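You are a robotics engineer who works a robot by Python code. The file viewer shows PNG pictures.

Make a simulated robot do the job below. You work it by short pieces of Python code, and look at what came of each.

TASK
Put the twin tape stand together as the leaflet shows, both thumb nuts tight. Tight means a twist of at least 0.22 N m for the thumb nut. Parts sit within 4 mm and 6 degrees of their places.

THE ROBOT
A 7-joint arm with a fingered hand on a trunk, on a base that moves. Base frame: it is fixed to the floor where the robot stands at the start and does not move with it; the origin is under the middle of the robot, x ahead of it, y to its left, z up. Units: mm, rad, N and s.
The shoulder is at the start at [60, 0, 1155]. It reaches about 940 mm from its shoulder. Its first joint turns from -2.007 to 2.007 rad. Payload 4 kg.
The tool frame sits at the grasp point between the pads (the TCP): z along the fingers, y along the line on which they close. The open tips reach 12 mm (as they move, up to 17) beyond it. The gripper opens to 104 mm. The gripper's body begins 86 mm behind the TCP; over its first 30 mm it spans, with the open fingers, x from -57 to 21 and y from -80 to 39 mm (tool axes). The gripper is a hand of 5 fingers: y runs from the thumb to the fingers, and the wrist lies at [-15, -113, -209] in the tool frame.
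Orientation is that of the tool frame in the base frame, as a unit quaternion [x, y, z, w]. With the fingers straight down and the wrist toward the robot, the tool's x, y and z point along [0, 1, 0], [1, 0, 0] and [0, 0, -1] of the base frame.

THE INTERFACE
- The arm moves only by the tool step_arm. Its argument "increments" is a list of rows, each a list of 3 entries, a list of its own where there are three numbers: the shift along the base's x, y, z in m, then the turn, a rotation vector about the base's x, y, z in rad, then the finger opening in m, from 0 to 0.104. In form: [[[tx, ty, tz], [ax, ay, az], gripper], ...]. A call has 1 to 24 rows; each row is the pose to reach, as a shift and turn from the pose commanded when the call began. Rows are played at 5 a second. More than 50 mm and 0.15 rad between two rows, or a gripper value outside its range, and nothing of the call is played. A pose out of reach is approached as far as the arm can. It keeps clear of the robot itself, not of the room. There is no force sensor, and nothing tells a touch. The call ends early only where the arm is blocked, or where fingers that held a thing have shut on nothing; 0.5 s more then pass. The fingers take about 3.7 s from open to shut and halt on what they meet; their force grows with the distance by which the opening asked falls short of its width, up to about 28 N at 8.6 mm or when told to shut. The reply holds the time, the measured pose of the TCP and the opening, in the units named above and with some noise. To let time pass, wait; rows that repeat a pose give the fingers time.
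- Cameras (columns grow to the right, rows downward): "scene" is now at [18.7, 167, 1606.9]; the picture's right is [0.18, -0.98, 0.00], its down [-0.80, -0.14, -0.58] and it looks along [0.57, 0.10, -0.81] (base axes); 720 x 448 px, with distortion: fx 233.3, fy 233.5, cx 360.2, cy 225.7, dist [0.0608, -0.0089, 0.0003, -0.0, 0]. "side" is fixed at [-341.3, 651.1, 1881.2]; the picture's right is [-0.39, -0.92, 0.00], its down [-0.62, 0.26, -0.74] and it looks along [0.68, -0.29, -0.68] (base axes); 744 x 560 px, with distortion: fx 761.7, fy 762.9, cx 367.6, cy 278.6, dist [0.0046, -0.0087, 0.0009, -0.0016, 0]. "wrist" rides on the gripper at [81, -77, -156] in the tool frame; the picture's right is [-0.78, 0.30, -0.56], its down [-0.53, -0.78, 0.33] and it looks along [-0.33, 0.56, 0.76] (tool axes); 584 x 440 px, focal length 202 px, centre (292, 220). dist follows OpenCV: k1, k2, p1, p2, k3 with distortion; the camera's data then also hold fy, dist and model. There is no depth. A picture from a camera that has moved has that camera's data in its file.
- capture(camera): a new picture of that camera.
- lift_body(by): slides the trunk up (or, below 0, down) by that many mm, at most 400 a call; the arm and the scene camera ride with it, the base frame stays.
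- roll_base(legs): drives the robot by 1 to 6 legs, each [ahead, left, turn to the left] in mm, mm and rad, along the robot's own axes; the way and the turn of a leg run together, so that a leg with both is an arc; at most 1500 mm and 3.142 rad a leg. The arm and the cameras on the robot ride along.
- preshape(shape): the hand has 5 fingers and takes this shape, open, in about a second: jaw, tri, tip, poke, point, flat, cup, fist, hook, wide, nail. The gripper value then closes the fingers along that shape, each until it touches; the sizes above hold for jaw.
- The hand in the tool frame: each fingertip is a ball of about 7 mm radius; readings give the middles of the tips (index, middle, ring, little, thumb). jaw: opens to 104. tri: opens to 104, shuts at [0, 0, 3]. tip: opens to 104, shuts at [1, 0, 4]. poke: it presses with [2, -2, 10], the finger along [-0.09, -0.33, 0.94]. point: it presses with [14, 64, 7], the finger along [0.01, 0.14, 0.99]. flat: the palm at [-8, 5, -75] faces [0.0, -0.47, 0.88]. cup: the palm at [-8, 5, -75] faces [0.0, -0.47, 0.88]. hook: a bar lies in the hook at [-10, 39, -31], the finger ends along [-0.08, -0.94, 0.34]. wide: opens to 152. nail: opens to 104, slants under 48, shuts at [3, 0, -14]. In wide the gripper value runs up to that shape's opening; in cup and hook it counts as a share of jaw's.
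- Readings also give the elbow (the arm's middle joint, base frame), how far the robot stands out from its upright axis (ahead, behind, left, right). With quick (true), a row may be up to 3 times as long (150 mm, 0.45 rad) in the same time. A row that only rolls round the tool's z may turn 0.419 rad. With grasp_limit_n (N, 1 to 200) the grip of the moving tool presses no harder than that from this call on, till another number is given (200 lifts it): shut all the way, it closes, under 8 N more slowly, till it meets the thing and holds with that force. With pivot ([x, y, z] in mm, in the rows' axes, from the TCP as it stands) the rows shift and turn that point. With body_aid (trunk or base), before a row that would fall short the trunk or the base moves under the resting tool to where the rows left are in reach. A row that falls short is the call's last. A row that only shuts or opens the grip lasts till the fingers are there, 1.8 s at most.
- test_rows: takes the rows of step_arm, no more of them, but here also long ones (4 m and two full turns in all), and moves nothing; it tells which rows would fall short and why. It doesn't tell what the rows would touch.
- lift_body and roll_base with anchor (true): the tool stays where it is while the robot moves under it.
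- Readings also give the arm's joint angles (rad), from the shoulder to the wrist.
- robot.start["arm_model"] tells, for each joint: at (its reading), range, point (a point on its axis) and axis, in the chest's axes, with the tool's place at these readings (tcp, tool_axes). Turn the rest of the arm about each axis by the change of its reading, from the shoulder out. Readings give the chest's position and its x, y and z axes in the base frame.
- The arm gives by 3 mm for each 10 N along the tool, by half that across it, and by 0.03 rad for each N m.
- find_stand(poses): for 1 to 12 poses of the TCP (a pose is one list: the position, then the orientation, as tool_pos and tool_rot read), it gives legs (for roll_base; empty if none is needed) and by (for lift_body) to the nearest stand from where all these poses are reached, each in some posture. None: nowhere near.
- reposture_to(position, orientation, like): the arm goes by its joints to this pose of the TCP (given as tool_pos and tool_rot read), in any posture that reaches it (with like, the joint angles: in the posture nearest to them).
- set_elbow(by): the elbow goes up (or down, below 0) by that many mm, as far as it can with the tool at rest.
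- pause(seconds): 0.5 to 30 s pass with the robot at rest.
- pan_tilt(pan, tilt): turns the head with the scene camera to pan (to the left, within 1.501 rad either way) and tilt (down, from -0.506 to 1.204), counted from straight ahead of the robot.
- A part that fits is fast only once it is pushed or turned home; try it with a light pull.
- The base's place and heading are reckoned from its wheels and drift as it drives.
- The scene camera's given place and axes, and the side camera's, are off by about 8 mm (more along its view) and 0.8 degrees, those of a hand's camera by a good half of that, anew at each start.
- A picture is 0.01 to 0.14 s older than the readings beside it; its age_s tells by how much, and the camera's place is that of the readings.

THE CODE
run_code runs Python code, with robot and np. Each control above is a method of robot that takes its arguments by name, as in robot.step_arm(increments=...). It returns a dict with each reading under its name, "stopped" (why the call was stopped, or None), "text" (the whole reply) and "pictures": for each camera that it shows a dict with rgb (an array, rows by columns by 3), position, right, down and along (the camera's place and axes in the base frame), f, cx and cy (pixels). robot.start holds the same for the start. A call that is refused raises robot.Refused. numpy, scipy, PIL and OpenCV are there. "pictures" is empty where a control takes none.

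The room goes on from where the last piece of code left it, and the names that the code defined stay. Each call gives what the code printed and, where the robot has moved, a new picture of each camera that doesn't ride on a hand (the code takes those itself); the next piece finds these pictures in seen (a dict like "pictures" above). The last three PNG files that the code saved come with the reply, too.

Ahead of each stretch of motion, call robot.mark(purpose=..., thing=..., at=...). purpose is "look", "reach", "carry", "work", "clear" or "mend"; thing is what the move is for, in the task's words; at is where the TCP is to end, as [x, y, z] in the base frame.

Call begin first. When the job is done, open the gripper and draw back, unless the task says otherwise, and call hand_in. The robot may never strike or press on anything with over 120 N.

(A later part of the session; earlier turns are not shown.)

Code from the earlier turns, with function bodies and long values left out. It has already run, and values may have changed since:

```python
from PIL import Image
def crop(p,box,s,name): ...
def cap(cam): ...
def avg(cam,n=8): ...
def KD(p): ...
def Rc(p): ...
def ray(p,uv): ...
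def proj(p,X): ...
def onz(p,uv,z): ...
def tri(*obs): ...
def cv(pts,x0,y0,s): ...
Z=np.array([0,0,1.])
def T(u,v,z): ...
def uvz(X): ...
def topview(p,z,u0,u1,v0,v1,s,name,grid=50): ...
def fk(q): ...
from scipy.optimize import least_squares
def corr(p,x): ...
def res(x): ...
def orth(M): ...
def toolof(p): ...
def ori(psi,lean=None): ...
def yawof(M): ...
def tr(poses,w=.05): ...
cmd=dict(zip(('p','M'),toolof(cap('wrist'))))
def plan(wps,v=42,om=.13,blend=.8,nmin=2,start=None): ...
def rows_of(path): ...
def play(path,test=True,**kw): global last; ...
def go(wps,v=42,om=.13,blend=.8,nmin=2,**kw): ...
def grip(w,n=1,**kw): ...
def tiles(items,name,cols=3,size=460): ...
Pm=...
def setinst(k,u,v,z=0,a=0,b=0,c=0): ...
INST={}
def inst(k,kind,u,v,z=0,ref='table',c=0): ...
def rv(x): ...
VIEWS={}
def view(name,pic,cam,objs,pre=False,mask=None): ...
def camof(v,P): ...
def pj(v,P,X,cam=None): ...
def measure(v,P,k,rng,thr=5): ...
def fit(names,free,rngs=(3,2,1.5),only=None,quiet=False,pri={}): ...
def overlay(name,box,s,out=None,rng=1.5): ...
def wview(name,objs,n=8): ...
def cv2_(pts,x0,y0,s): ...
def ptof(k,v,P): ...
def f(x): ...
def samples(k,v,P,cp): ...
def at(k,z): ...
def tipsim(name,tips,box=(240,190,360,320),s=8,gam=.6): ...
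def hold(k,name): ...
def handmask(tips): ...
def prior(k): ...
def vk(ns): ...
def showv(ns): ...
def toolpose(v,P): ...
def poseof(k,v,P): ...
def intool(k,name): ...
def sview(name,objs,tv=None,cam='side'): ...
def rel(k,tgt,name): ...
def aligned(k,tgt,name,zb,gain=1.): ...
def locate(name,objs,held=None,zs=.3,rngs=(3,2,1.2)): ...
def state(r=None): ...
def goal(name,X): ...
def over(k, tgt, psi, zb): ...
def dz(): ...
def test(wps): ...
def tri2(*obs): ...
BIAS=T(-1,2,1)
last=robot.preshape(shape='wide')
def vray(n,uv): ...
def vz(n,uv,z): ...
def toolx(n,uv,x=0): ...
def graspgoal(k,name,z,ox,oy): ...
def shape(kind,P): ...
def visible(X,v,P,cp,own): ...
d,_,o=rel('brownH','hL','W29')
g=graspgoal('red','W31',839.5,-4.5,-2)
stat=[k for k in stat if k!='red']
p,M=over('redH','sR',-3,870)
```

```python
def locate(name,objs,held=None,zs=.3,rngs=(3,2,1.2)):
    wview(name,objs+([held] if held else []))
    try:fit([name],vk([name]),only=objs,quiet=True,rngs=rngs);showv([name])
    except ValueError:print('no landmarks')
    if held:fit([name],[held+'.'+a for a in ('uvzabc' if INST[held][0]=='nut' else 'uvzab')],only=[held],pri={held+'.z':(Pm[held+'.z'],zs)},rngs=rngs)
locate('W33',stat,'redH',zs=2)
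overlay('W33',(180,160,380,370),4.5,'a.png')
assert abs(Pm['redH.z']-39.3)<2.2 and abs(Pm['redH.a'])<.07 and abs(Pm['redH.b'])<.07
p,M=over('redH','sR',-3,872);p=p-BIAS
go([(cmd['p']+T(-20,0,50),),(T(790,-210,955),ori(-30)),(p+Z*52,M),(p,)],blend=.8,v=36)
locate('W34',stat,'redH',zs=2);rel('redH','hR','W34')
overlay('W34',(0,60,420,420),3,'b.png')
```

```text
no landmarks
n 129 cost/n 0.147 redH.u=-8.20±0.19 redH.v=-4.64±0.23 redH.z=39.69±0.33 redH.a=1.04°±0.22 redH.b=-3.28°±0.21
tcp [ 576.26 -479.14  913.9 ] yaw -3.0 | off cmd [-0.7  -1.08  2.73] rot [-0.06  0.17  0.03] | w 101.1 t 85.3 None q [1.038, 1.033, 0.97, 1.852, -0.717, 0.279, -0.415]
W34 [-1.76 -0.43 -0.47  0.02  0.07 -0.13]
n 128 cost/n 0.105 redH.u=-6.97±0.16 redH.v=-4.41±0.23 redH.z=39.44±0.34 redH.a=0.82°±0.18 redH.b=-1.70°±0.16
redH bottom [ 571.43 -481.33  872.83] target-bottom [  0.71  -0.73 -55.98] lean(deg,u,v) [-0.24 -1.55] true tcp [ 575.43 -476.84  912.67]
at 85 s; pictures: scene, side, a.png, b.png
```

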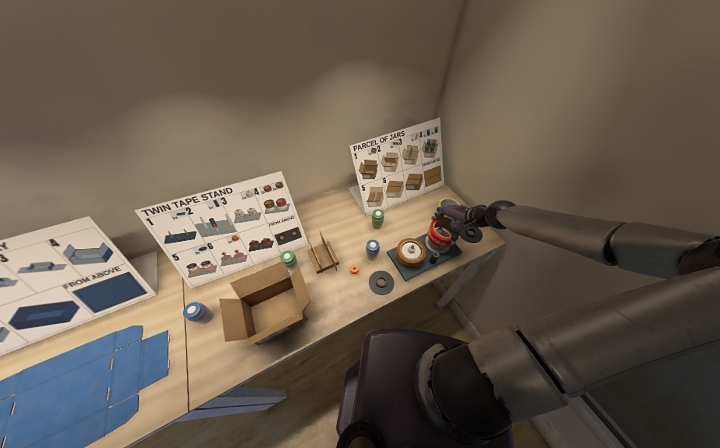

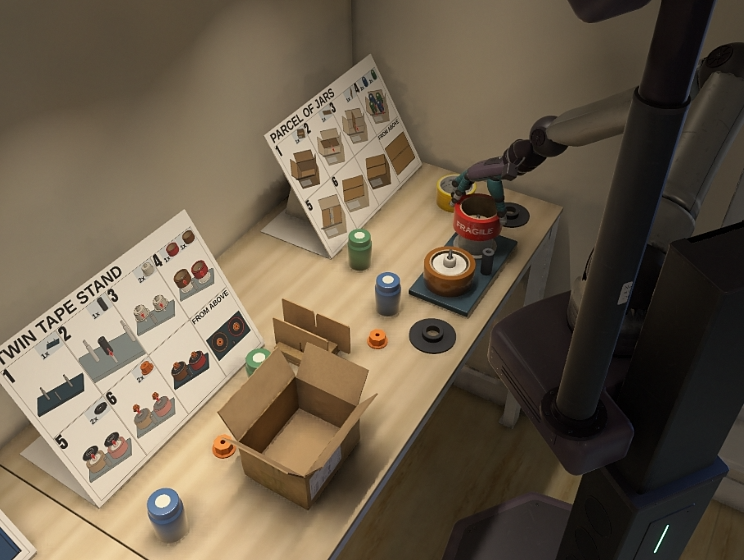

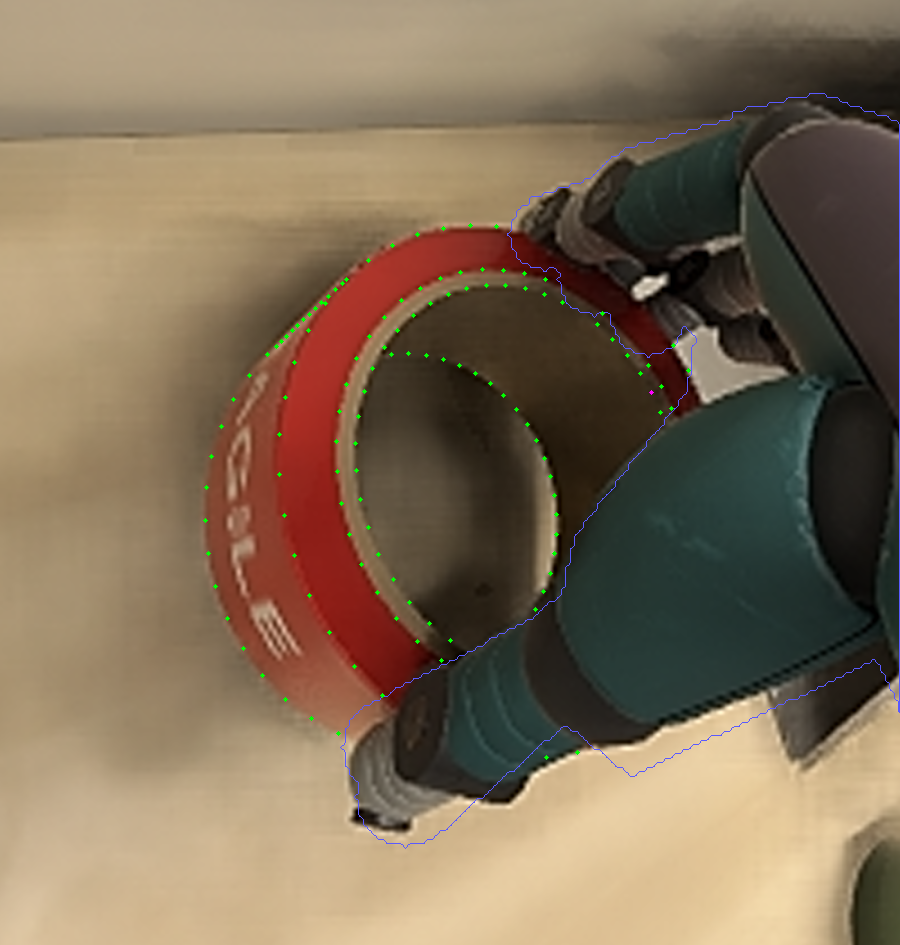

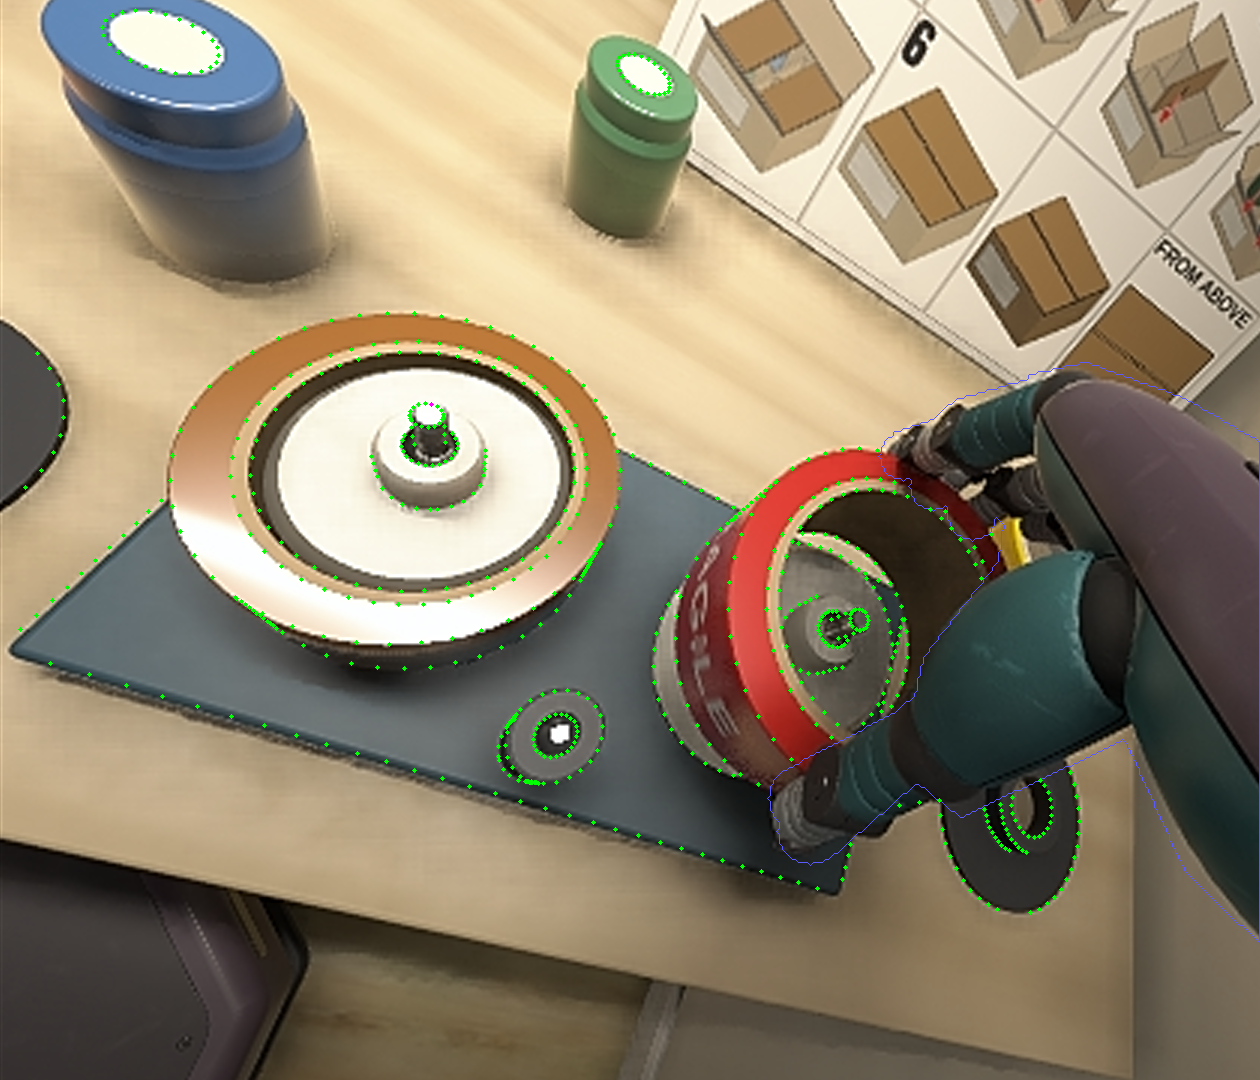

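```python
p,M=aligned('redH','hR','W34',866)
go([(p,M),(p-Z*15,)],v=7,om=.03,blend=0)
locate('W35',stat,'redH',zs=2);d,_,o=rel('redH','hR','W35')
overlay('W35',(60,120,420,400),3.5,'a.png')
if abs(o[2]-851)<2.5:
    go([(cmd['p']+T(0,0,818.8-o[2]),)],v=10)
    locate('W36',stat,'redH',zs=2);rel('redH','hR','W36')
    overlay('W36',(60,120,420,400),3.5,'a.png')
```

```text
redH bottom [ 571.43 -481.33  872.83] target-bottom [  0.71  -0.73 -55.98] lean(deg,u,v) [-0.24 -1.55] true tcp [ 575.43 -476.84  912.67]
tcp [ 578.39 -476.23  891.9 ] yaw -2.7 | off cmd [0.56 1.48 2.71] rot [-0.05 -0.05  0.33] | w 101.0 t 86.7 None q [0.986, 1.04, 0.895, 1.857, -0.749, 0.201, -0.405]
W35 [-1.54  0.08 -0.88  0.05 -0.03 -0.05]
n 109 cost/n 0.145 redH.u=-7.94±0.22 redH.v=-5.28±0.28 redH.z=39.45±0.37 redH.a=1.43°±0.27 redH.b=-2.84°±0.26
redH bottom [ 571.97 -482.11  851.39] target-bottom [  0.16   0.05 -34.54] lean(deg,u,v) [0.49 1.12] true tcp [ 576.9  -475.57  891.14]
tcp [ 578.67 -476.69  861.7 ] yaw -2.7 | off cmd [0.84 1.02 5.1 ] rot [-0.11 -0.2   0.32] | w 101.0 t 88.1 None q [0.941, 1.094, 0.824, 1.838, -0.77, 0.138, -0.412]
W36 [-1.51  0.35  0.03  0.1  -0.03 -0.09]
n 110 cost/n 0.130 redH.u=-7.04±0.22 redH.v=-5.59±0.36 redH.z=39.09±0.43 redH.a=1.50°±0.31 redH.b=-1.61°±0.28
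redH bottom [ 572.26 -480.89  821.14] target-bottom [-0.13 -1.17 -4.29] lean(deg,u,v) [ 0.35 -0.13] true tcp [ 577.36 -475.28  860.53]
at 88 s; pictures: scene, side, a.png
```

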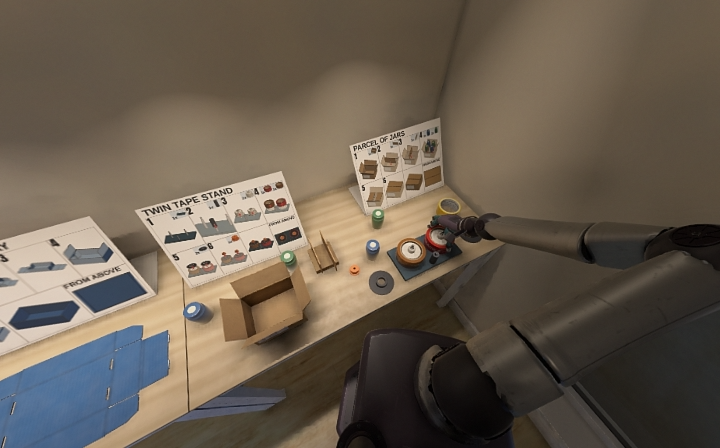

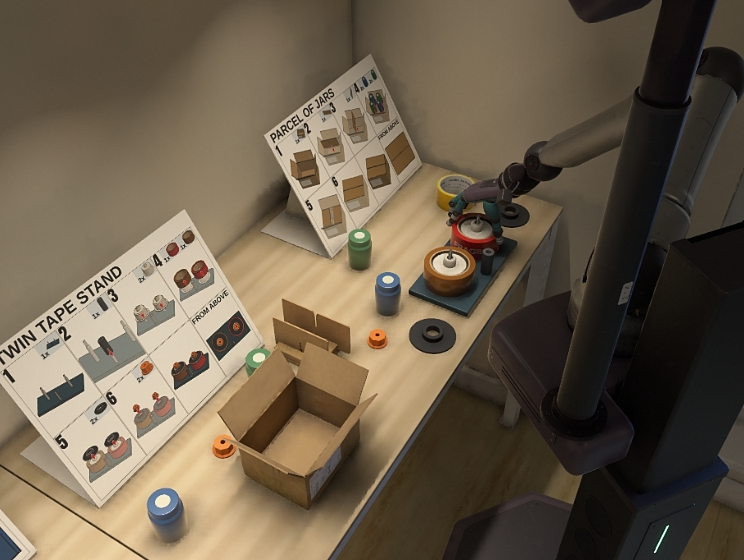

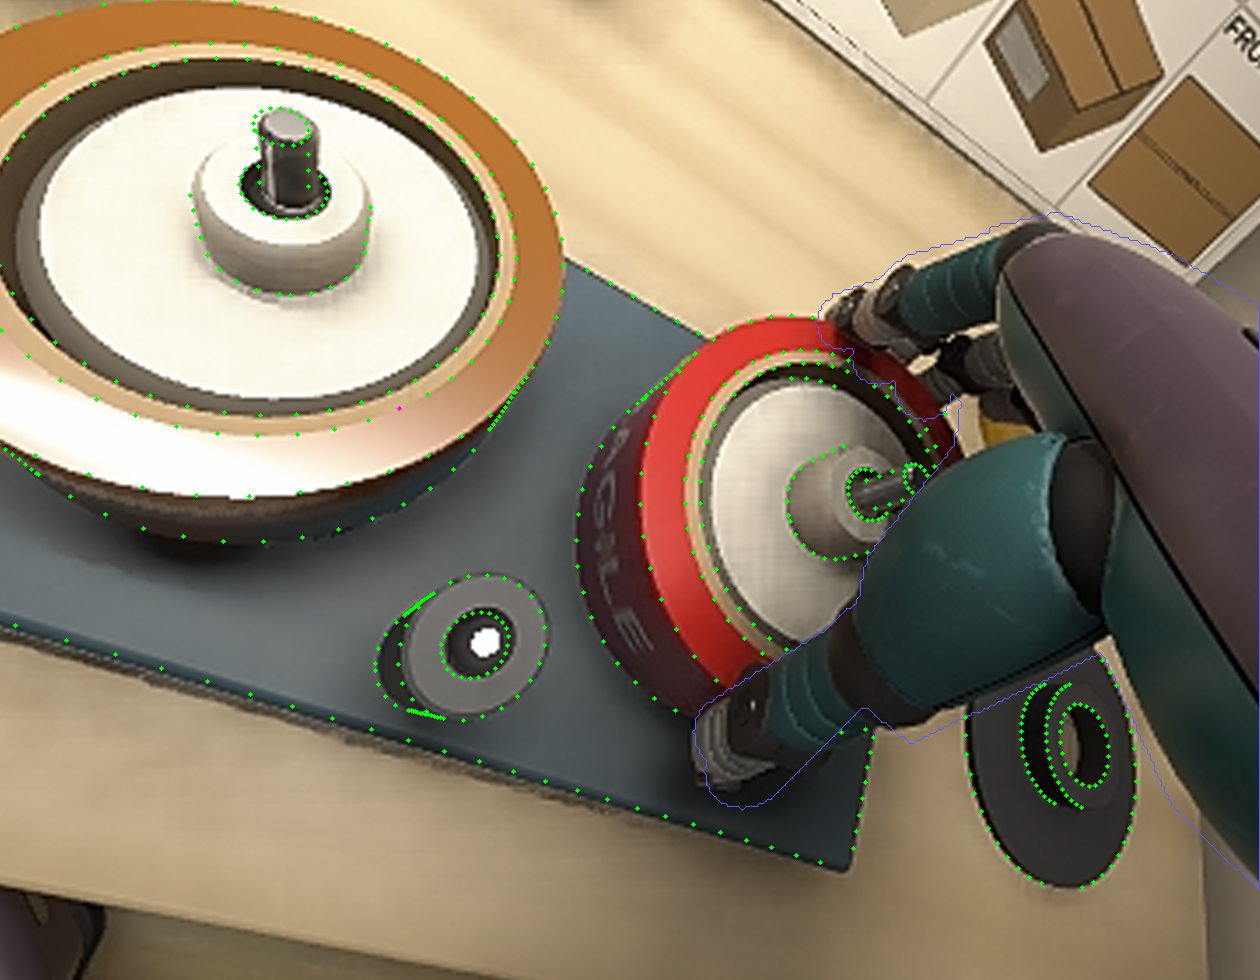

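```python
obs=[('W2',[7.7,34,4.7],(292.9,227.3)),('W2',[-9.3,35.2,4.7],(306,235.6)),('W9',[7.8,55,5],(298.5,210.3)),('W9',[-9.5,56.1,4.7],(311,220.3)),('W17',[8.6,55,4.7],(298.5,211.7)),('W17',[-9,56.3,4],(311,219.7)),
('W5',[9.6,15.3,3.8],(230+775/14,225+250/14)),('W5',[-.2,-16.2,3.5],(230+725/14,225+722/14)),('S5',[9.6,15.3,3.8],(465+283/14,210+192/14)),('S5',[-.2,-16.2,3.5],(465+457/14,210+299/14)),('S6',[9.6,15.3,3.8],(465+252/14,210+275/14)),('S6',[-.2,-16.2,3.5],(465+437/14,210+373/14))]
def f(d):
    r=[]
    for n,t,uv in obs:
        tp,tM=toolpose(VIEWS[n],Pm);r+=list(pj(VIEWS[n],Pm,tp+tM@(np.array(t)+d))[0]-uv)
    return np.array(r)
s=least_squares(f,np.zeros(3));print(s.x,s.fun,np.sqrt(np.diag(np.linalg.inv(s.jac.T@s.jac)))*.5)
s=least_squares(lambda d:np.r_[f(d),(d[1]+2.3)*2],np.zeros(3));print(s.x,s.fun)
fit(['W21','W23','W28','W34','W36','W1','W9'],['d.r','d.h','d.rb','d.hb','d.ri','d1.u','d1.v','d2.u','d2.v','n.rf','n.hf','n.ro','n.h','n.ri','n1.u','n1.v','n1.c'],only=['d1','d2','n1'],rngs=(1.5,1.2))
```

```text
[-0.17 -3.32 -2.88] [-0.33  0.21 -0.38 -0.41 -0.33  1.49 -0.29 -0.67 -0.74 -0.43 -0.18 -0.67  0.36 -0.91  1.6   1.09 -0.77  0.57  0.15 -0.02  0.34  0.05  0.39 -0.33] [0.53 0.66 0.94]
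[-0.82 -2.42 -1.67] [-0.24  0.21 -0.39 -0.48 -0.28  1.6  -0.34 -0.62 -0.69 -0.31 -0.23 -0.61  0.51 -1.04  1.78  0.62 -0.82  0.7   0.09  0.1   0.29  0.21  0.33 -0.18
 -0.25]
n 1209 cost/n 0.155 d.r=46.06±0.05 d.h=3.25±0.15 d.rb=20.90±0.05 d.hb=14.96±0.15 d.ri=13.62±0.05 d1.u=532.18±0.05 d1.v=-207.43±0.05 d2.u=556.84±0.07 d2.v=-640.89±0.14 n.rf=20.25±0.13 n.hf=1.27±0.60 n.ro=16.44±0.11 n.h=18.38±0.25 n.ri=4.13±0.06 n1.u=617.46±0.14 n1.v=-140.64±0.14 n1.c=14.71°±1.35
at 88 s; pictures: none, as the robot has not moved
```

```python
print('table corner',vz('W34',(1137/3,60+1063/3),800.6))
robot.mark(purpose='clear',thing='red tape roll',at=list(cmd['p']))
grip(122)
inst('rR','red',Pm['hR.u'],Pm['hR.v'],z=5.5,ref='plate');stat=stat+['rR']
M=ori(-15);g=at('d2',813)+M[:,1]*2.5-BIAS
robot.mark(purpose='reach',thing='right disc',at=list(g))
go([(cmd['p']+Z*65,),(g+Z*110,M,104),(g+Z*60,)],blend=.9,v=36)
last=robot.preshape(shape='tri');cmd['w']=104.;state(last)
locate('W37',stat)
overlay('W37',(0,0,584,440),2.3,'a.png');print(toolpose(VIEWS['W37'],Pm)[0],intool('d2','W37')[0])
```

```text
table corner [ 467.11 -737.66  800.6 ]
tcp [ 577.66 -477.06  859.4 ] yaw -2.7 | off cmd [-0.18  0.65  2.8 ] rot [-0.16 -0.1   0.33] | w 122.6 t 89.6 None q [0.939, 1.098, 0.819, 1.838, -0.771, 0.133, -0.412]
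[[6.5, 68.3, -2.9], [-11.3, 67.9, -0.2], [-28.0, 67.3, -5.2], [-42.7, 64.5, -25.1], [0.9, -68.2, -3.9]]
tcp [ 560.76 -641.53  875.1 ] yaw -14.6 | off cmd [0.51 2.01 3.1 ] rot [0.11 0.04 0.4 ] | w 104.8 t 92.2 None q [1.03, 1.241, 0.92, 1.424, -0.723, 0.417, -0.518]
tcp [ 560.88 -641.37  875.3 ] yaw -14.8 | off cmd [0.63 2.17 3.3 ] rot [0.07 0.15 0.24] | w 101.5 t 93.1 None q [1.03, 1.241, 0.92, 1.426, -0.723, 0.415, -0.517]
W37 [-0.08  0.68  0.76 -0.04  0.09 -0.1 ]
[ 559.37 -642.19  873.21] [ 0.2 -2.8 72.6]
at 93 s; pictures: scene, side, a.png
```

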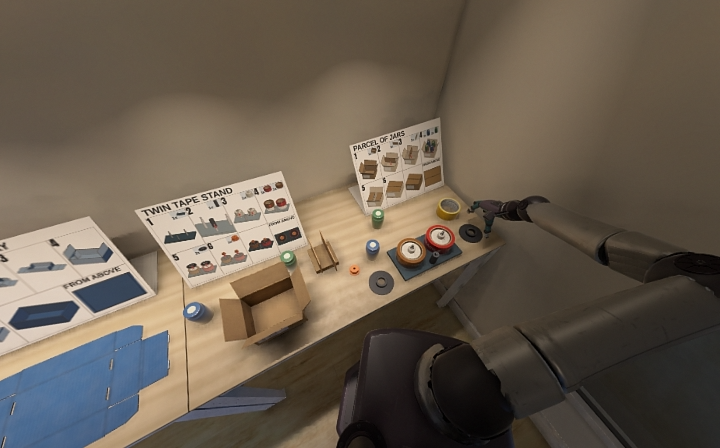

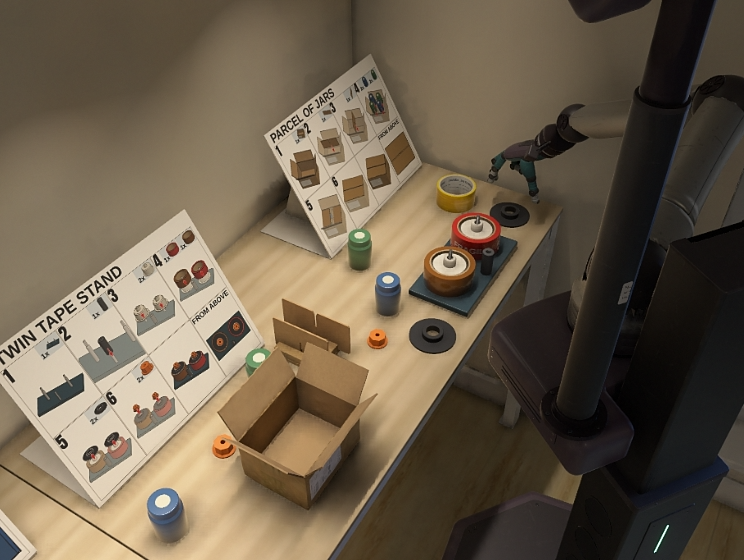

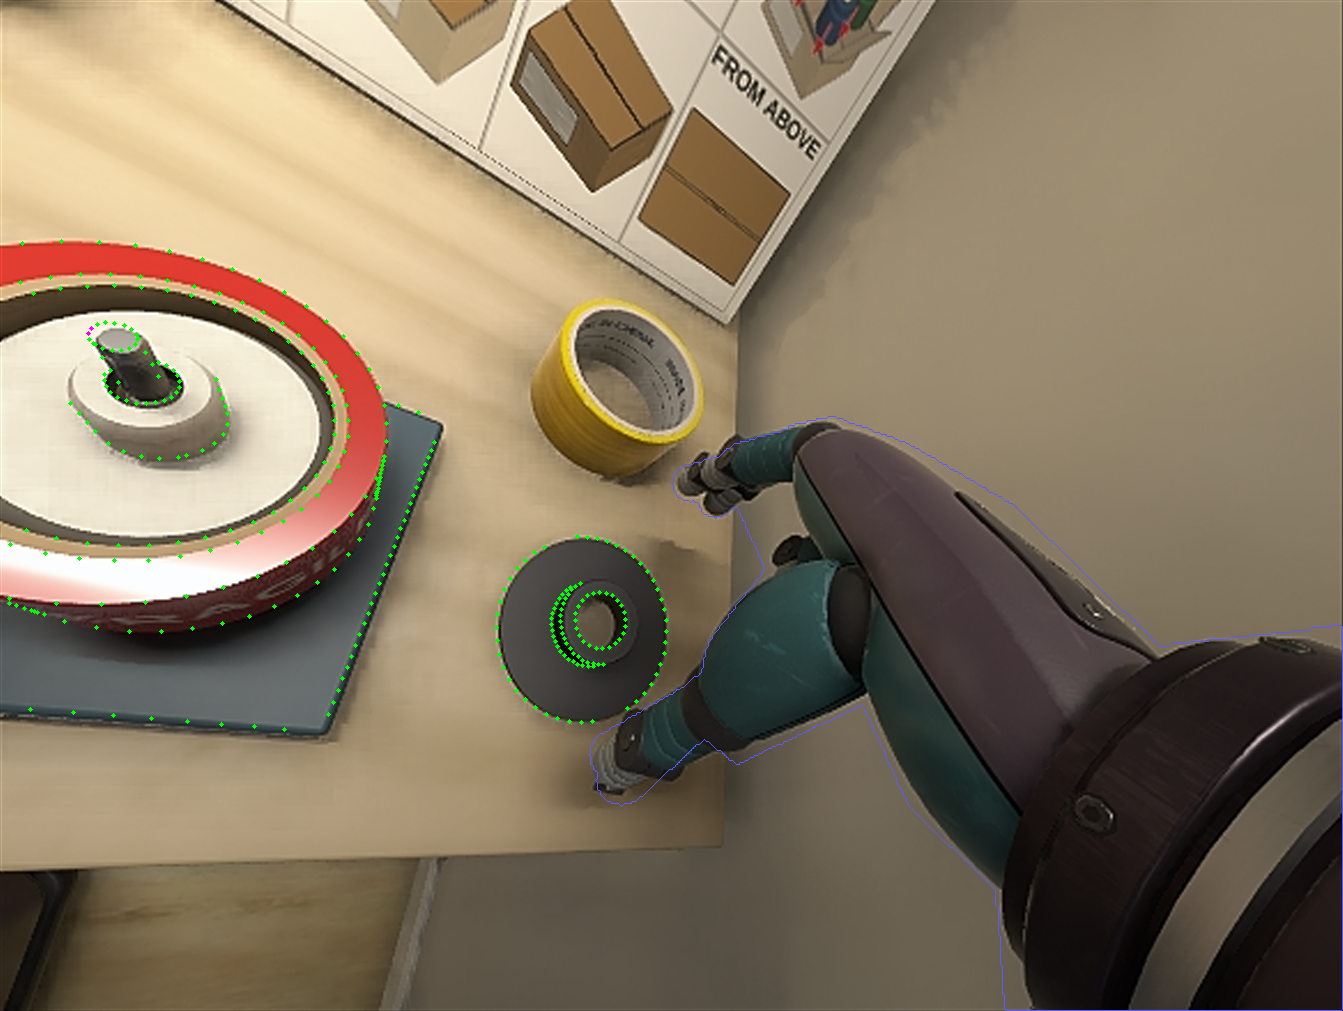

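```python
g=graspgoal('d2','W37',813.3,-.5,-2.7)
go([(g+Z*12,None,64),(g,None,60)],v=10)
print(last['fingertips'])
locate('W38',stat);hold('d2','W38')
grip(0,grasp_limit_n=12)
stat=[k for k in stat if k!='d2']
locate('W39',stat,'d2H')
Image.fromarray((255*(np.hstack([overlay('W38',(200,180,380,360),5),overlay('W39',(200,180,380,360),5)])/255.)**.7).astype(np.uint8)).save('a.png')
```

```text
tcp [ 559.62 -641.56  815.7 ] yaw -14.6 | off cmd [-0.84  0.87  3.6 ] rot [ 0.04 -0.11  0.4 ] | w 58.8 t 95.4 None q [0.997, 1.353, 0.86, 1.379, -0.747, 0.335, -0.553]
[[9.4, 36.7, 4.1], [-9.4, 36.1, 3.9], [-25.4, -6.7, -55.0], [-37.2, -8.5, -60.8], [0.3, -37.1, 3.5]]
W38 [-1.03  1.12  0.84 -0.06  0.06 -0.04]
expected in tool [ 0.12 -3.26 13.12]
tcp [ 559.8  -641.82  815.8 ] yaw -14.7 | off cmd [-0.66  0.61  3.7 ] rot [0.   0.   0.31] | w 33.3 t 97.6 None q [0.998, 1.354, 0.862, 1.377, -0.747, 0.337, -0.555]
[[8.8, 21.5, 3.3], [-9.7, 22.0, 4.7], [-25.1, -8.0, -62.9], [-35.8, -7.7, -68.2], [0.5, -25.3, 3.0]]
W39 [-0.82  1.26  0.33 -0.04  0.    0.01]
n 80 cost/n 0.144 d2H.u=-0.99±0.20 d2H.v=-4.36±0.20 d2H.z=13.31±0.27 d2H.a=0.66°±0.57 d2H.b=-1.17°±0.78
at 98 s; pictures: scene, side, a.png
```

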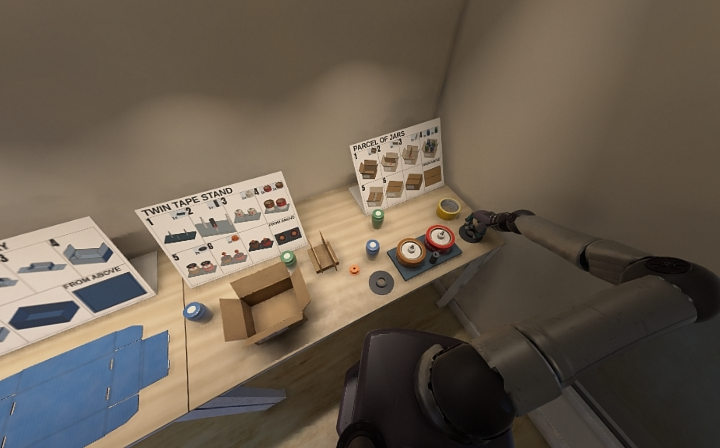

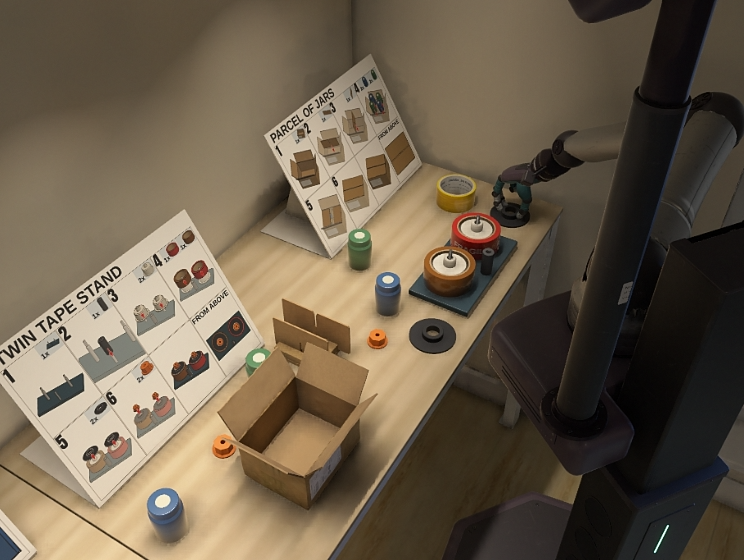

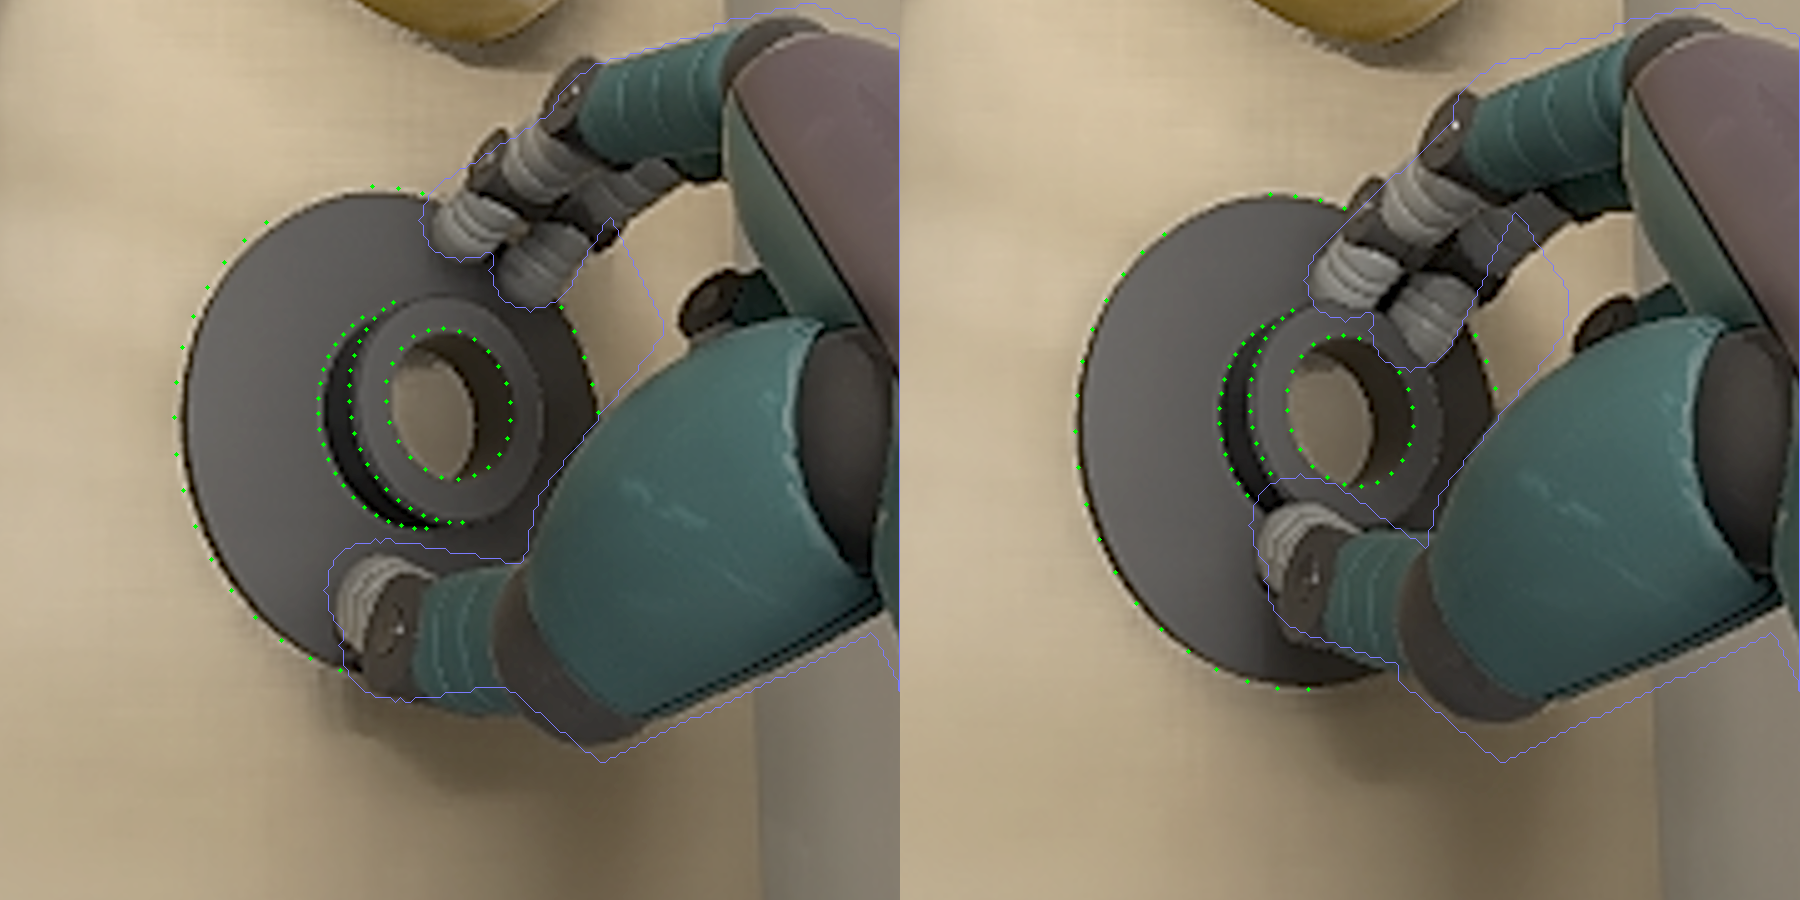

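```python
_shape3=shape
def shape(kind,P):
    if kind=='disc':return [(P['d.r'],0,P['d.h'],'fb'),(P['d.rb'],P['d.h'],P['d.hb'],'nb')],[(P['d.ri'],P['d.hb']),(P['d.ri'],0)]
    return _shape3(kind,P)
p,M=over('d2H','hR',-10,888)
robot.mark(purpose='carry',thing='right disc',at=list(p-Z*20))
go([(cmd['p']+Z*18,)],v=12)
locate('W40',stat,'d2H',zs=2);print(last['fingertips'])
overlay('W40',(180,160,380,370),4.5,'a.png')
assert abs(Pm['d2H.z']-13.3)<2.2 and abs(Pm['d2H.a'])<.08 and abs(Pm['d2H.b'])<.08
p,M=over('d2H','hR',-10,888);p=p-BIAS
go([(cmd['p']+Z*100,),(p+Z*32,M),(p,)],blend=.7,v=32)
locate('W41',stat,'d2H',zs=1);rel('d2H','hR','W41')
sview('S41',['pl','roP','bL','rR','hR','hL','sR','sL','d2H'],'W41')
overlay('W41',(60,120,420,400),3.5,'a.png');overlay('S41',(410,170,540,310),7,'b.png')
```

```text
tcp [ 560.38 -641.87  831.6 ] yaw -14.6 | off cmd [-0.08  0.56  1.5 ] rot [0.11 0.04 0.4 ] | w 32.4 t 98.9 None q [1.005, 1.318, 0.873, 1.395, -0.733, 0.358, -0.546]
W40 [-0.77  0.57 -0.64 -0.01 -0.    0.  ]
n 92 cost/n 0.141 d2H.u=-1.77±0.24 d2H.v=-4.11±0.25 d2H.z=14.47±0.49 d2H.a=-0.77°±0.62 d2H.b=-1.12°±0.65
[[7.7, 22.1, 3.9], [-9.7, 22.0, 4.7], [-25.0, -3.7, -66.1], [-37.0, -6.2, -71.3], [0.6, -27.5, 3.2]]
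tcp [ 578.18 -480.91  903.3 ] yaw -9.9 | off cmd [0.55 2.43 1.85] rot [-0.11  0.01  0.05] | w 32.9 t 101.9 None q [0.881, 0.911, 0.773, 1.883, -0.703, 0.129, -0.241]
W41 [-1.88 -0.59  0.24  0.09 -0.02 -0.1 ]
n 93 cost/n 0.196 d2H.u=-1.41±0.23 d2H.v=-4.67±0.29 d2H.z=14.07±0.53 d2H.a=0.67°±0.55 d2H.b=-0.14°±0.54
d2H bottom [ 571.88 -480.89  888.33] target-bottom [  0.26  -1.17 -71.48] lean(deg,u,v) [ 1.27 -1.18] true tcp [ 576.87 -480.61  902.36]
at 102 s; pictures: scene, side, a.png, b.png
```

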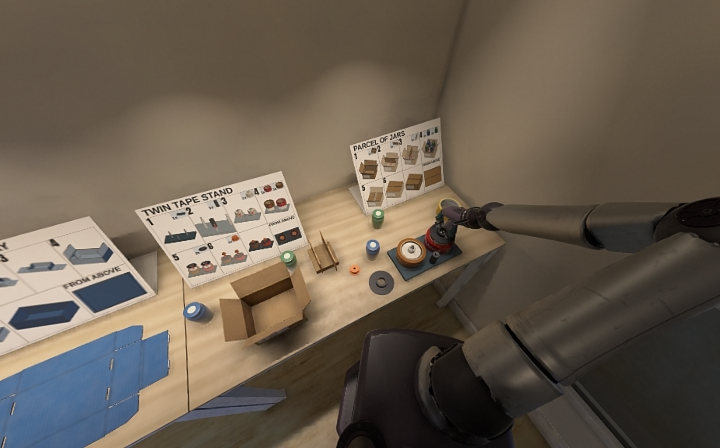

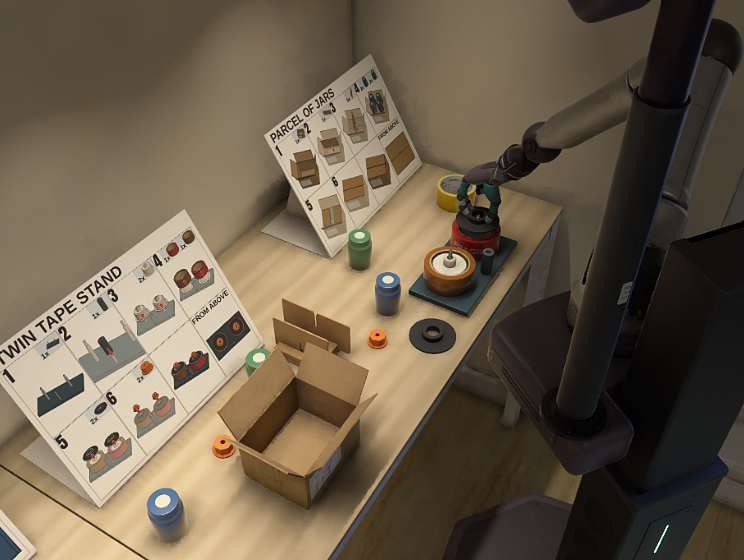

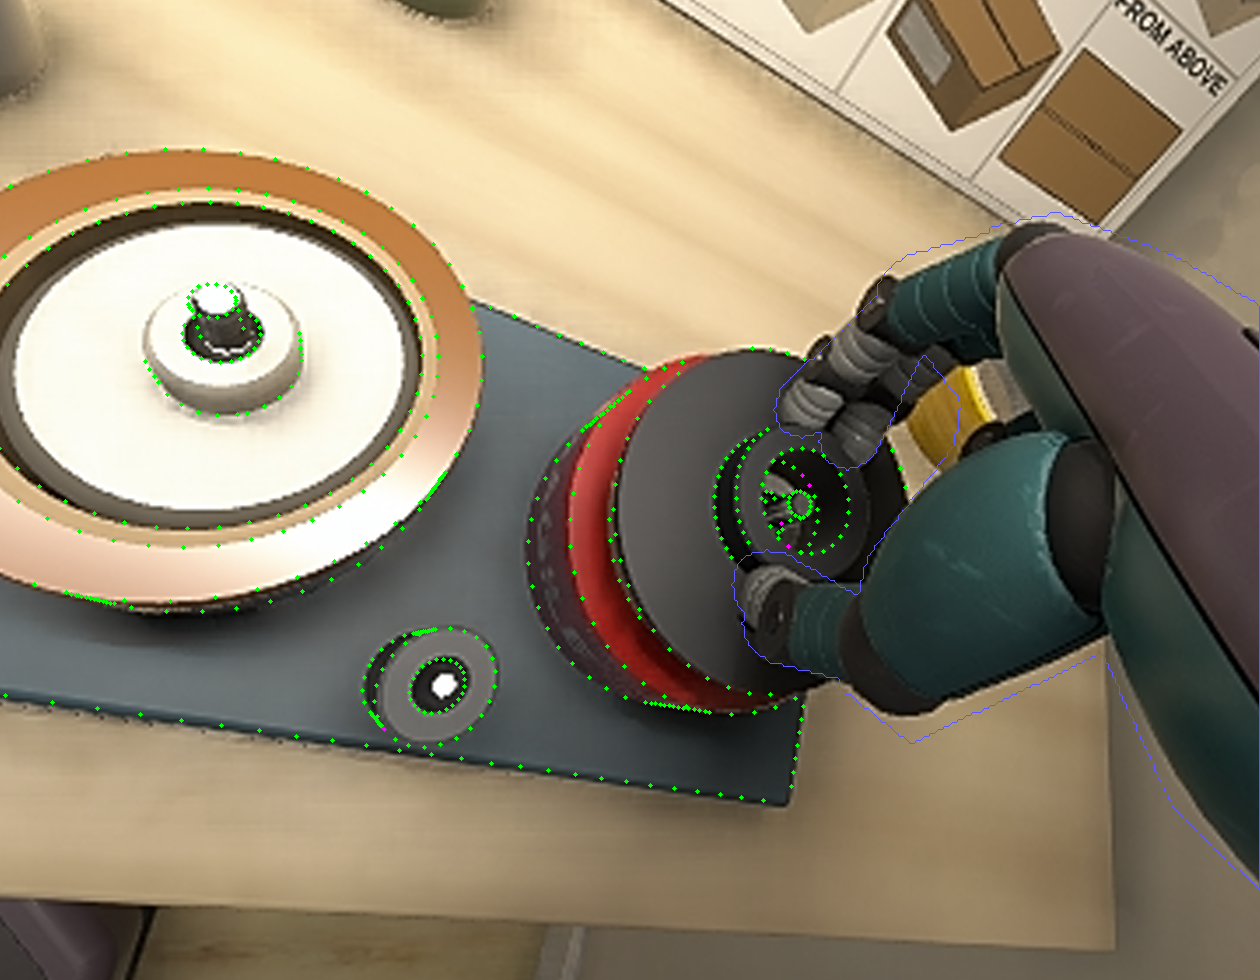

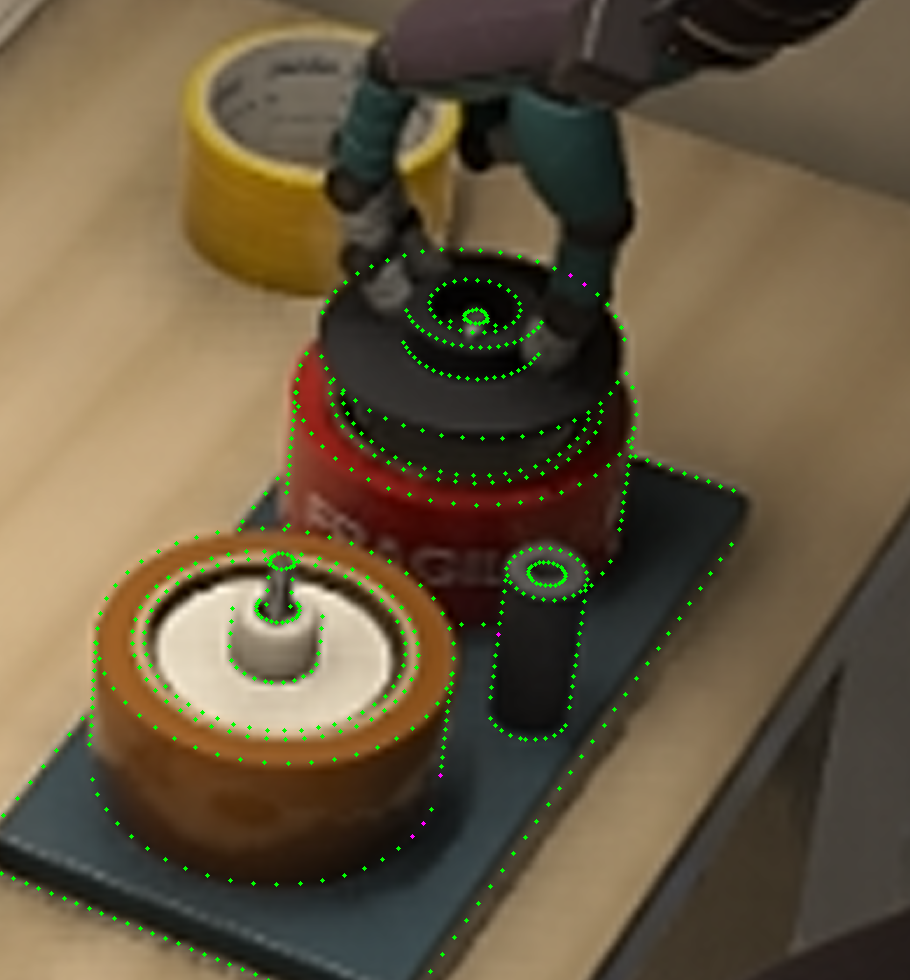

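```python
p,M=aligned('d2H','hR','W41',884,gain=.5)
go([(p,M),(p-Z*9,)],v=5,blend=0)
locate('W42',stat,'d2H',zs=1);d,_,o=rel('d2H','hR','W42')
overlay('W42',(160,160,400,380),5,'a.png')
if abs(o[2]-875)<2:
    go([(cmd['p']+T(0,0,866.5-o[2]),)],v=6)
    locate('W43',stat,'d2H',zs=1);rel('d2H','hR','W43')
    overlay('W43',(160,160,400,380),5,'a.png')
```

```text
d2H bottom [ 571.88 -480.89  888.33] target-bottom [  0.26  -1.17 -71.48] lean(deg,u,v) [ 1.27 -1.18] true tcp [ 576.87 -480.61  902.36]
tcp [ 577.15 -483.51  890.  ] yaw -9.8 | off cmd [-0.58  0.86  1.83] rot [0.03 0.22 0.2 ] | w 32.9 t 103.2 None q [0.855, 0.93, 0.73, 1.885, -0.716, 0.077, -0.243]
W42 [-1.18 -1.45 -0.51  0.11 -0.03 -0.11]
n 82 cost/n 0.151 d2H.u=-1.43±0.22 d2H.v=-4.82±0.29 d2H.z=14.05±0.52 d2H.a=1.00°±0.60 d2H.b=-0.64°±0.57
d2H bottom [ 571.27 -482.56  874.97] target-bottom [  0.86   0.5  -58.12] lean(deg,u,v) [ 1.16 -0.14] true tcp [ 576.29 -482.15  889.01]
tcp [ 577.9  -484.18  884.  ] yaw -9.8 | off cmd [0.17 0.19 4.29] rot [-0.03  0.07  0.2 ] | w 33.9 t 104.5 None q [0.843, 0.942, 0.712, 1.878, -0.717, 0.061, -0.243]
W43 [-1.75 -0.72 -0.57  0.13 -0.05 -0.12]
n 78 cost/n 0.126 d2H.u=-1.33±0.21 d2H.v=-4.80±0.23 d2H.z=13.64±0.47 d2H.a=0.28°±0.60 d2H.b=-1.29°±0.55
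d2H bottom [ 571.83 -482.8   869.31] target-bottom [  0.31   0.74 -52.46] lean(deg,u,v) [0.44 0.71] true tcp [ 576.77 -482.46  882.96]
at 105 s; pictures: scene, side, a.png
```

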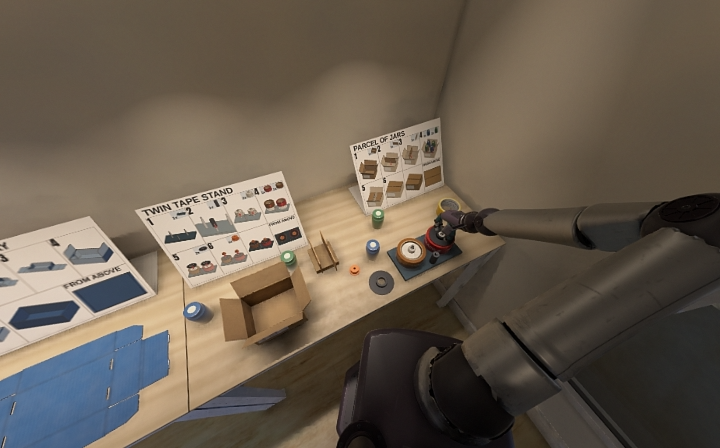

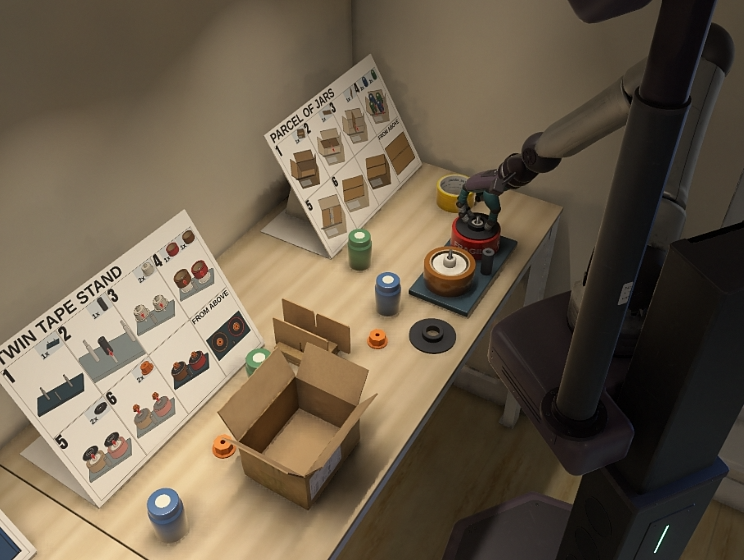

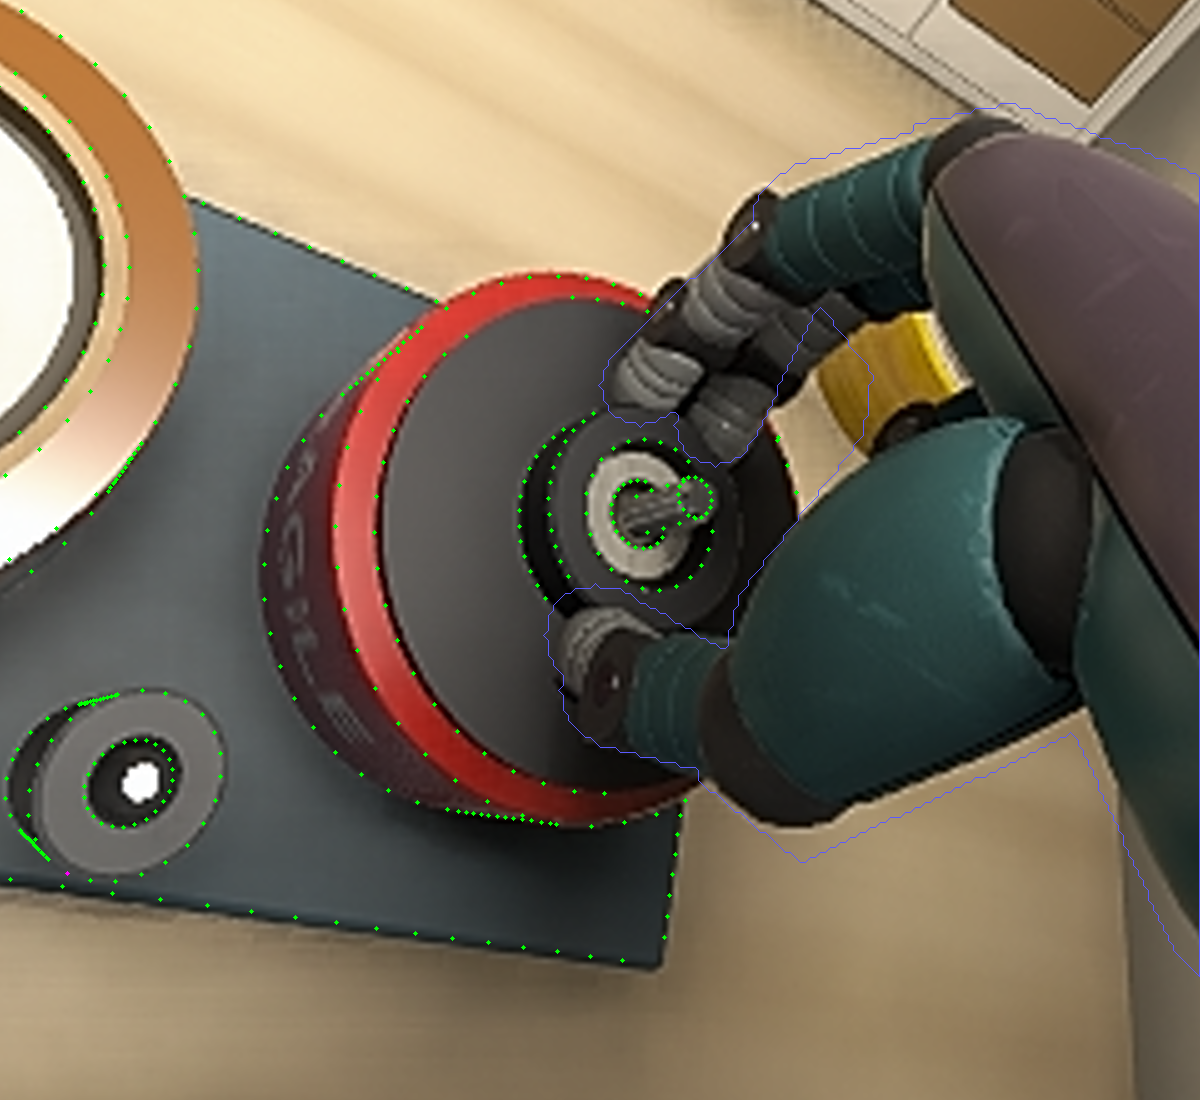

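```python
for psi in(-90,-75,-60,-45,-30,-10,10,25,40,55):
    print(psi,test([(cmd['p']+Z*50,None,58),(at('d1',925),ori(psi),60),(at('d1',812),),(at('d1',925),),(at('sL',930),ori(psi/2)),(at('sL',880),)])[:110])
```

```text
-90 every row is in reach
-75 every row is in reach
-60 every row is in reach
-45 every row is in reach
-30 every row is in reach
-10 every row is in reach
10 every row is in reach
25 every row is in reach
40 every row is in reach
55 every row is in reach
at 105 s; pictures: scene, side
```

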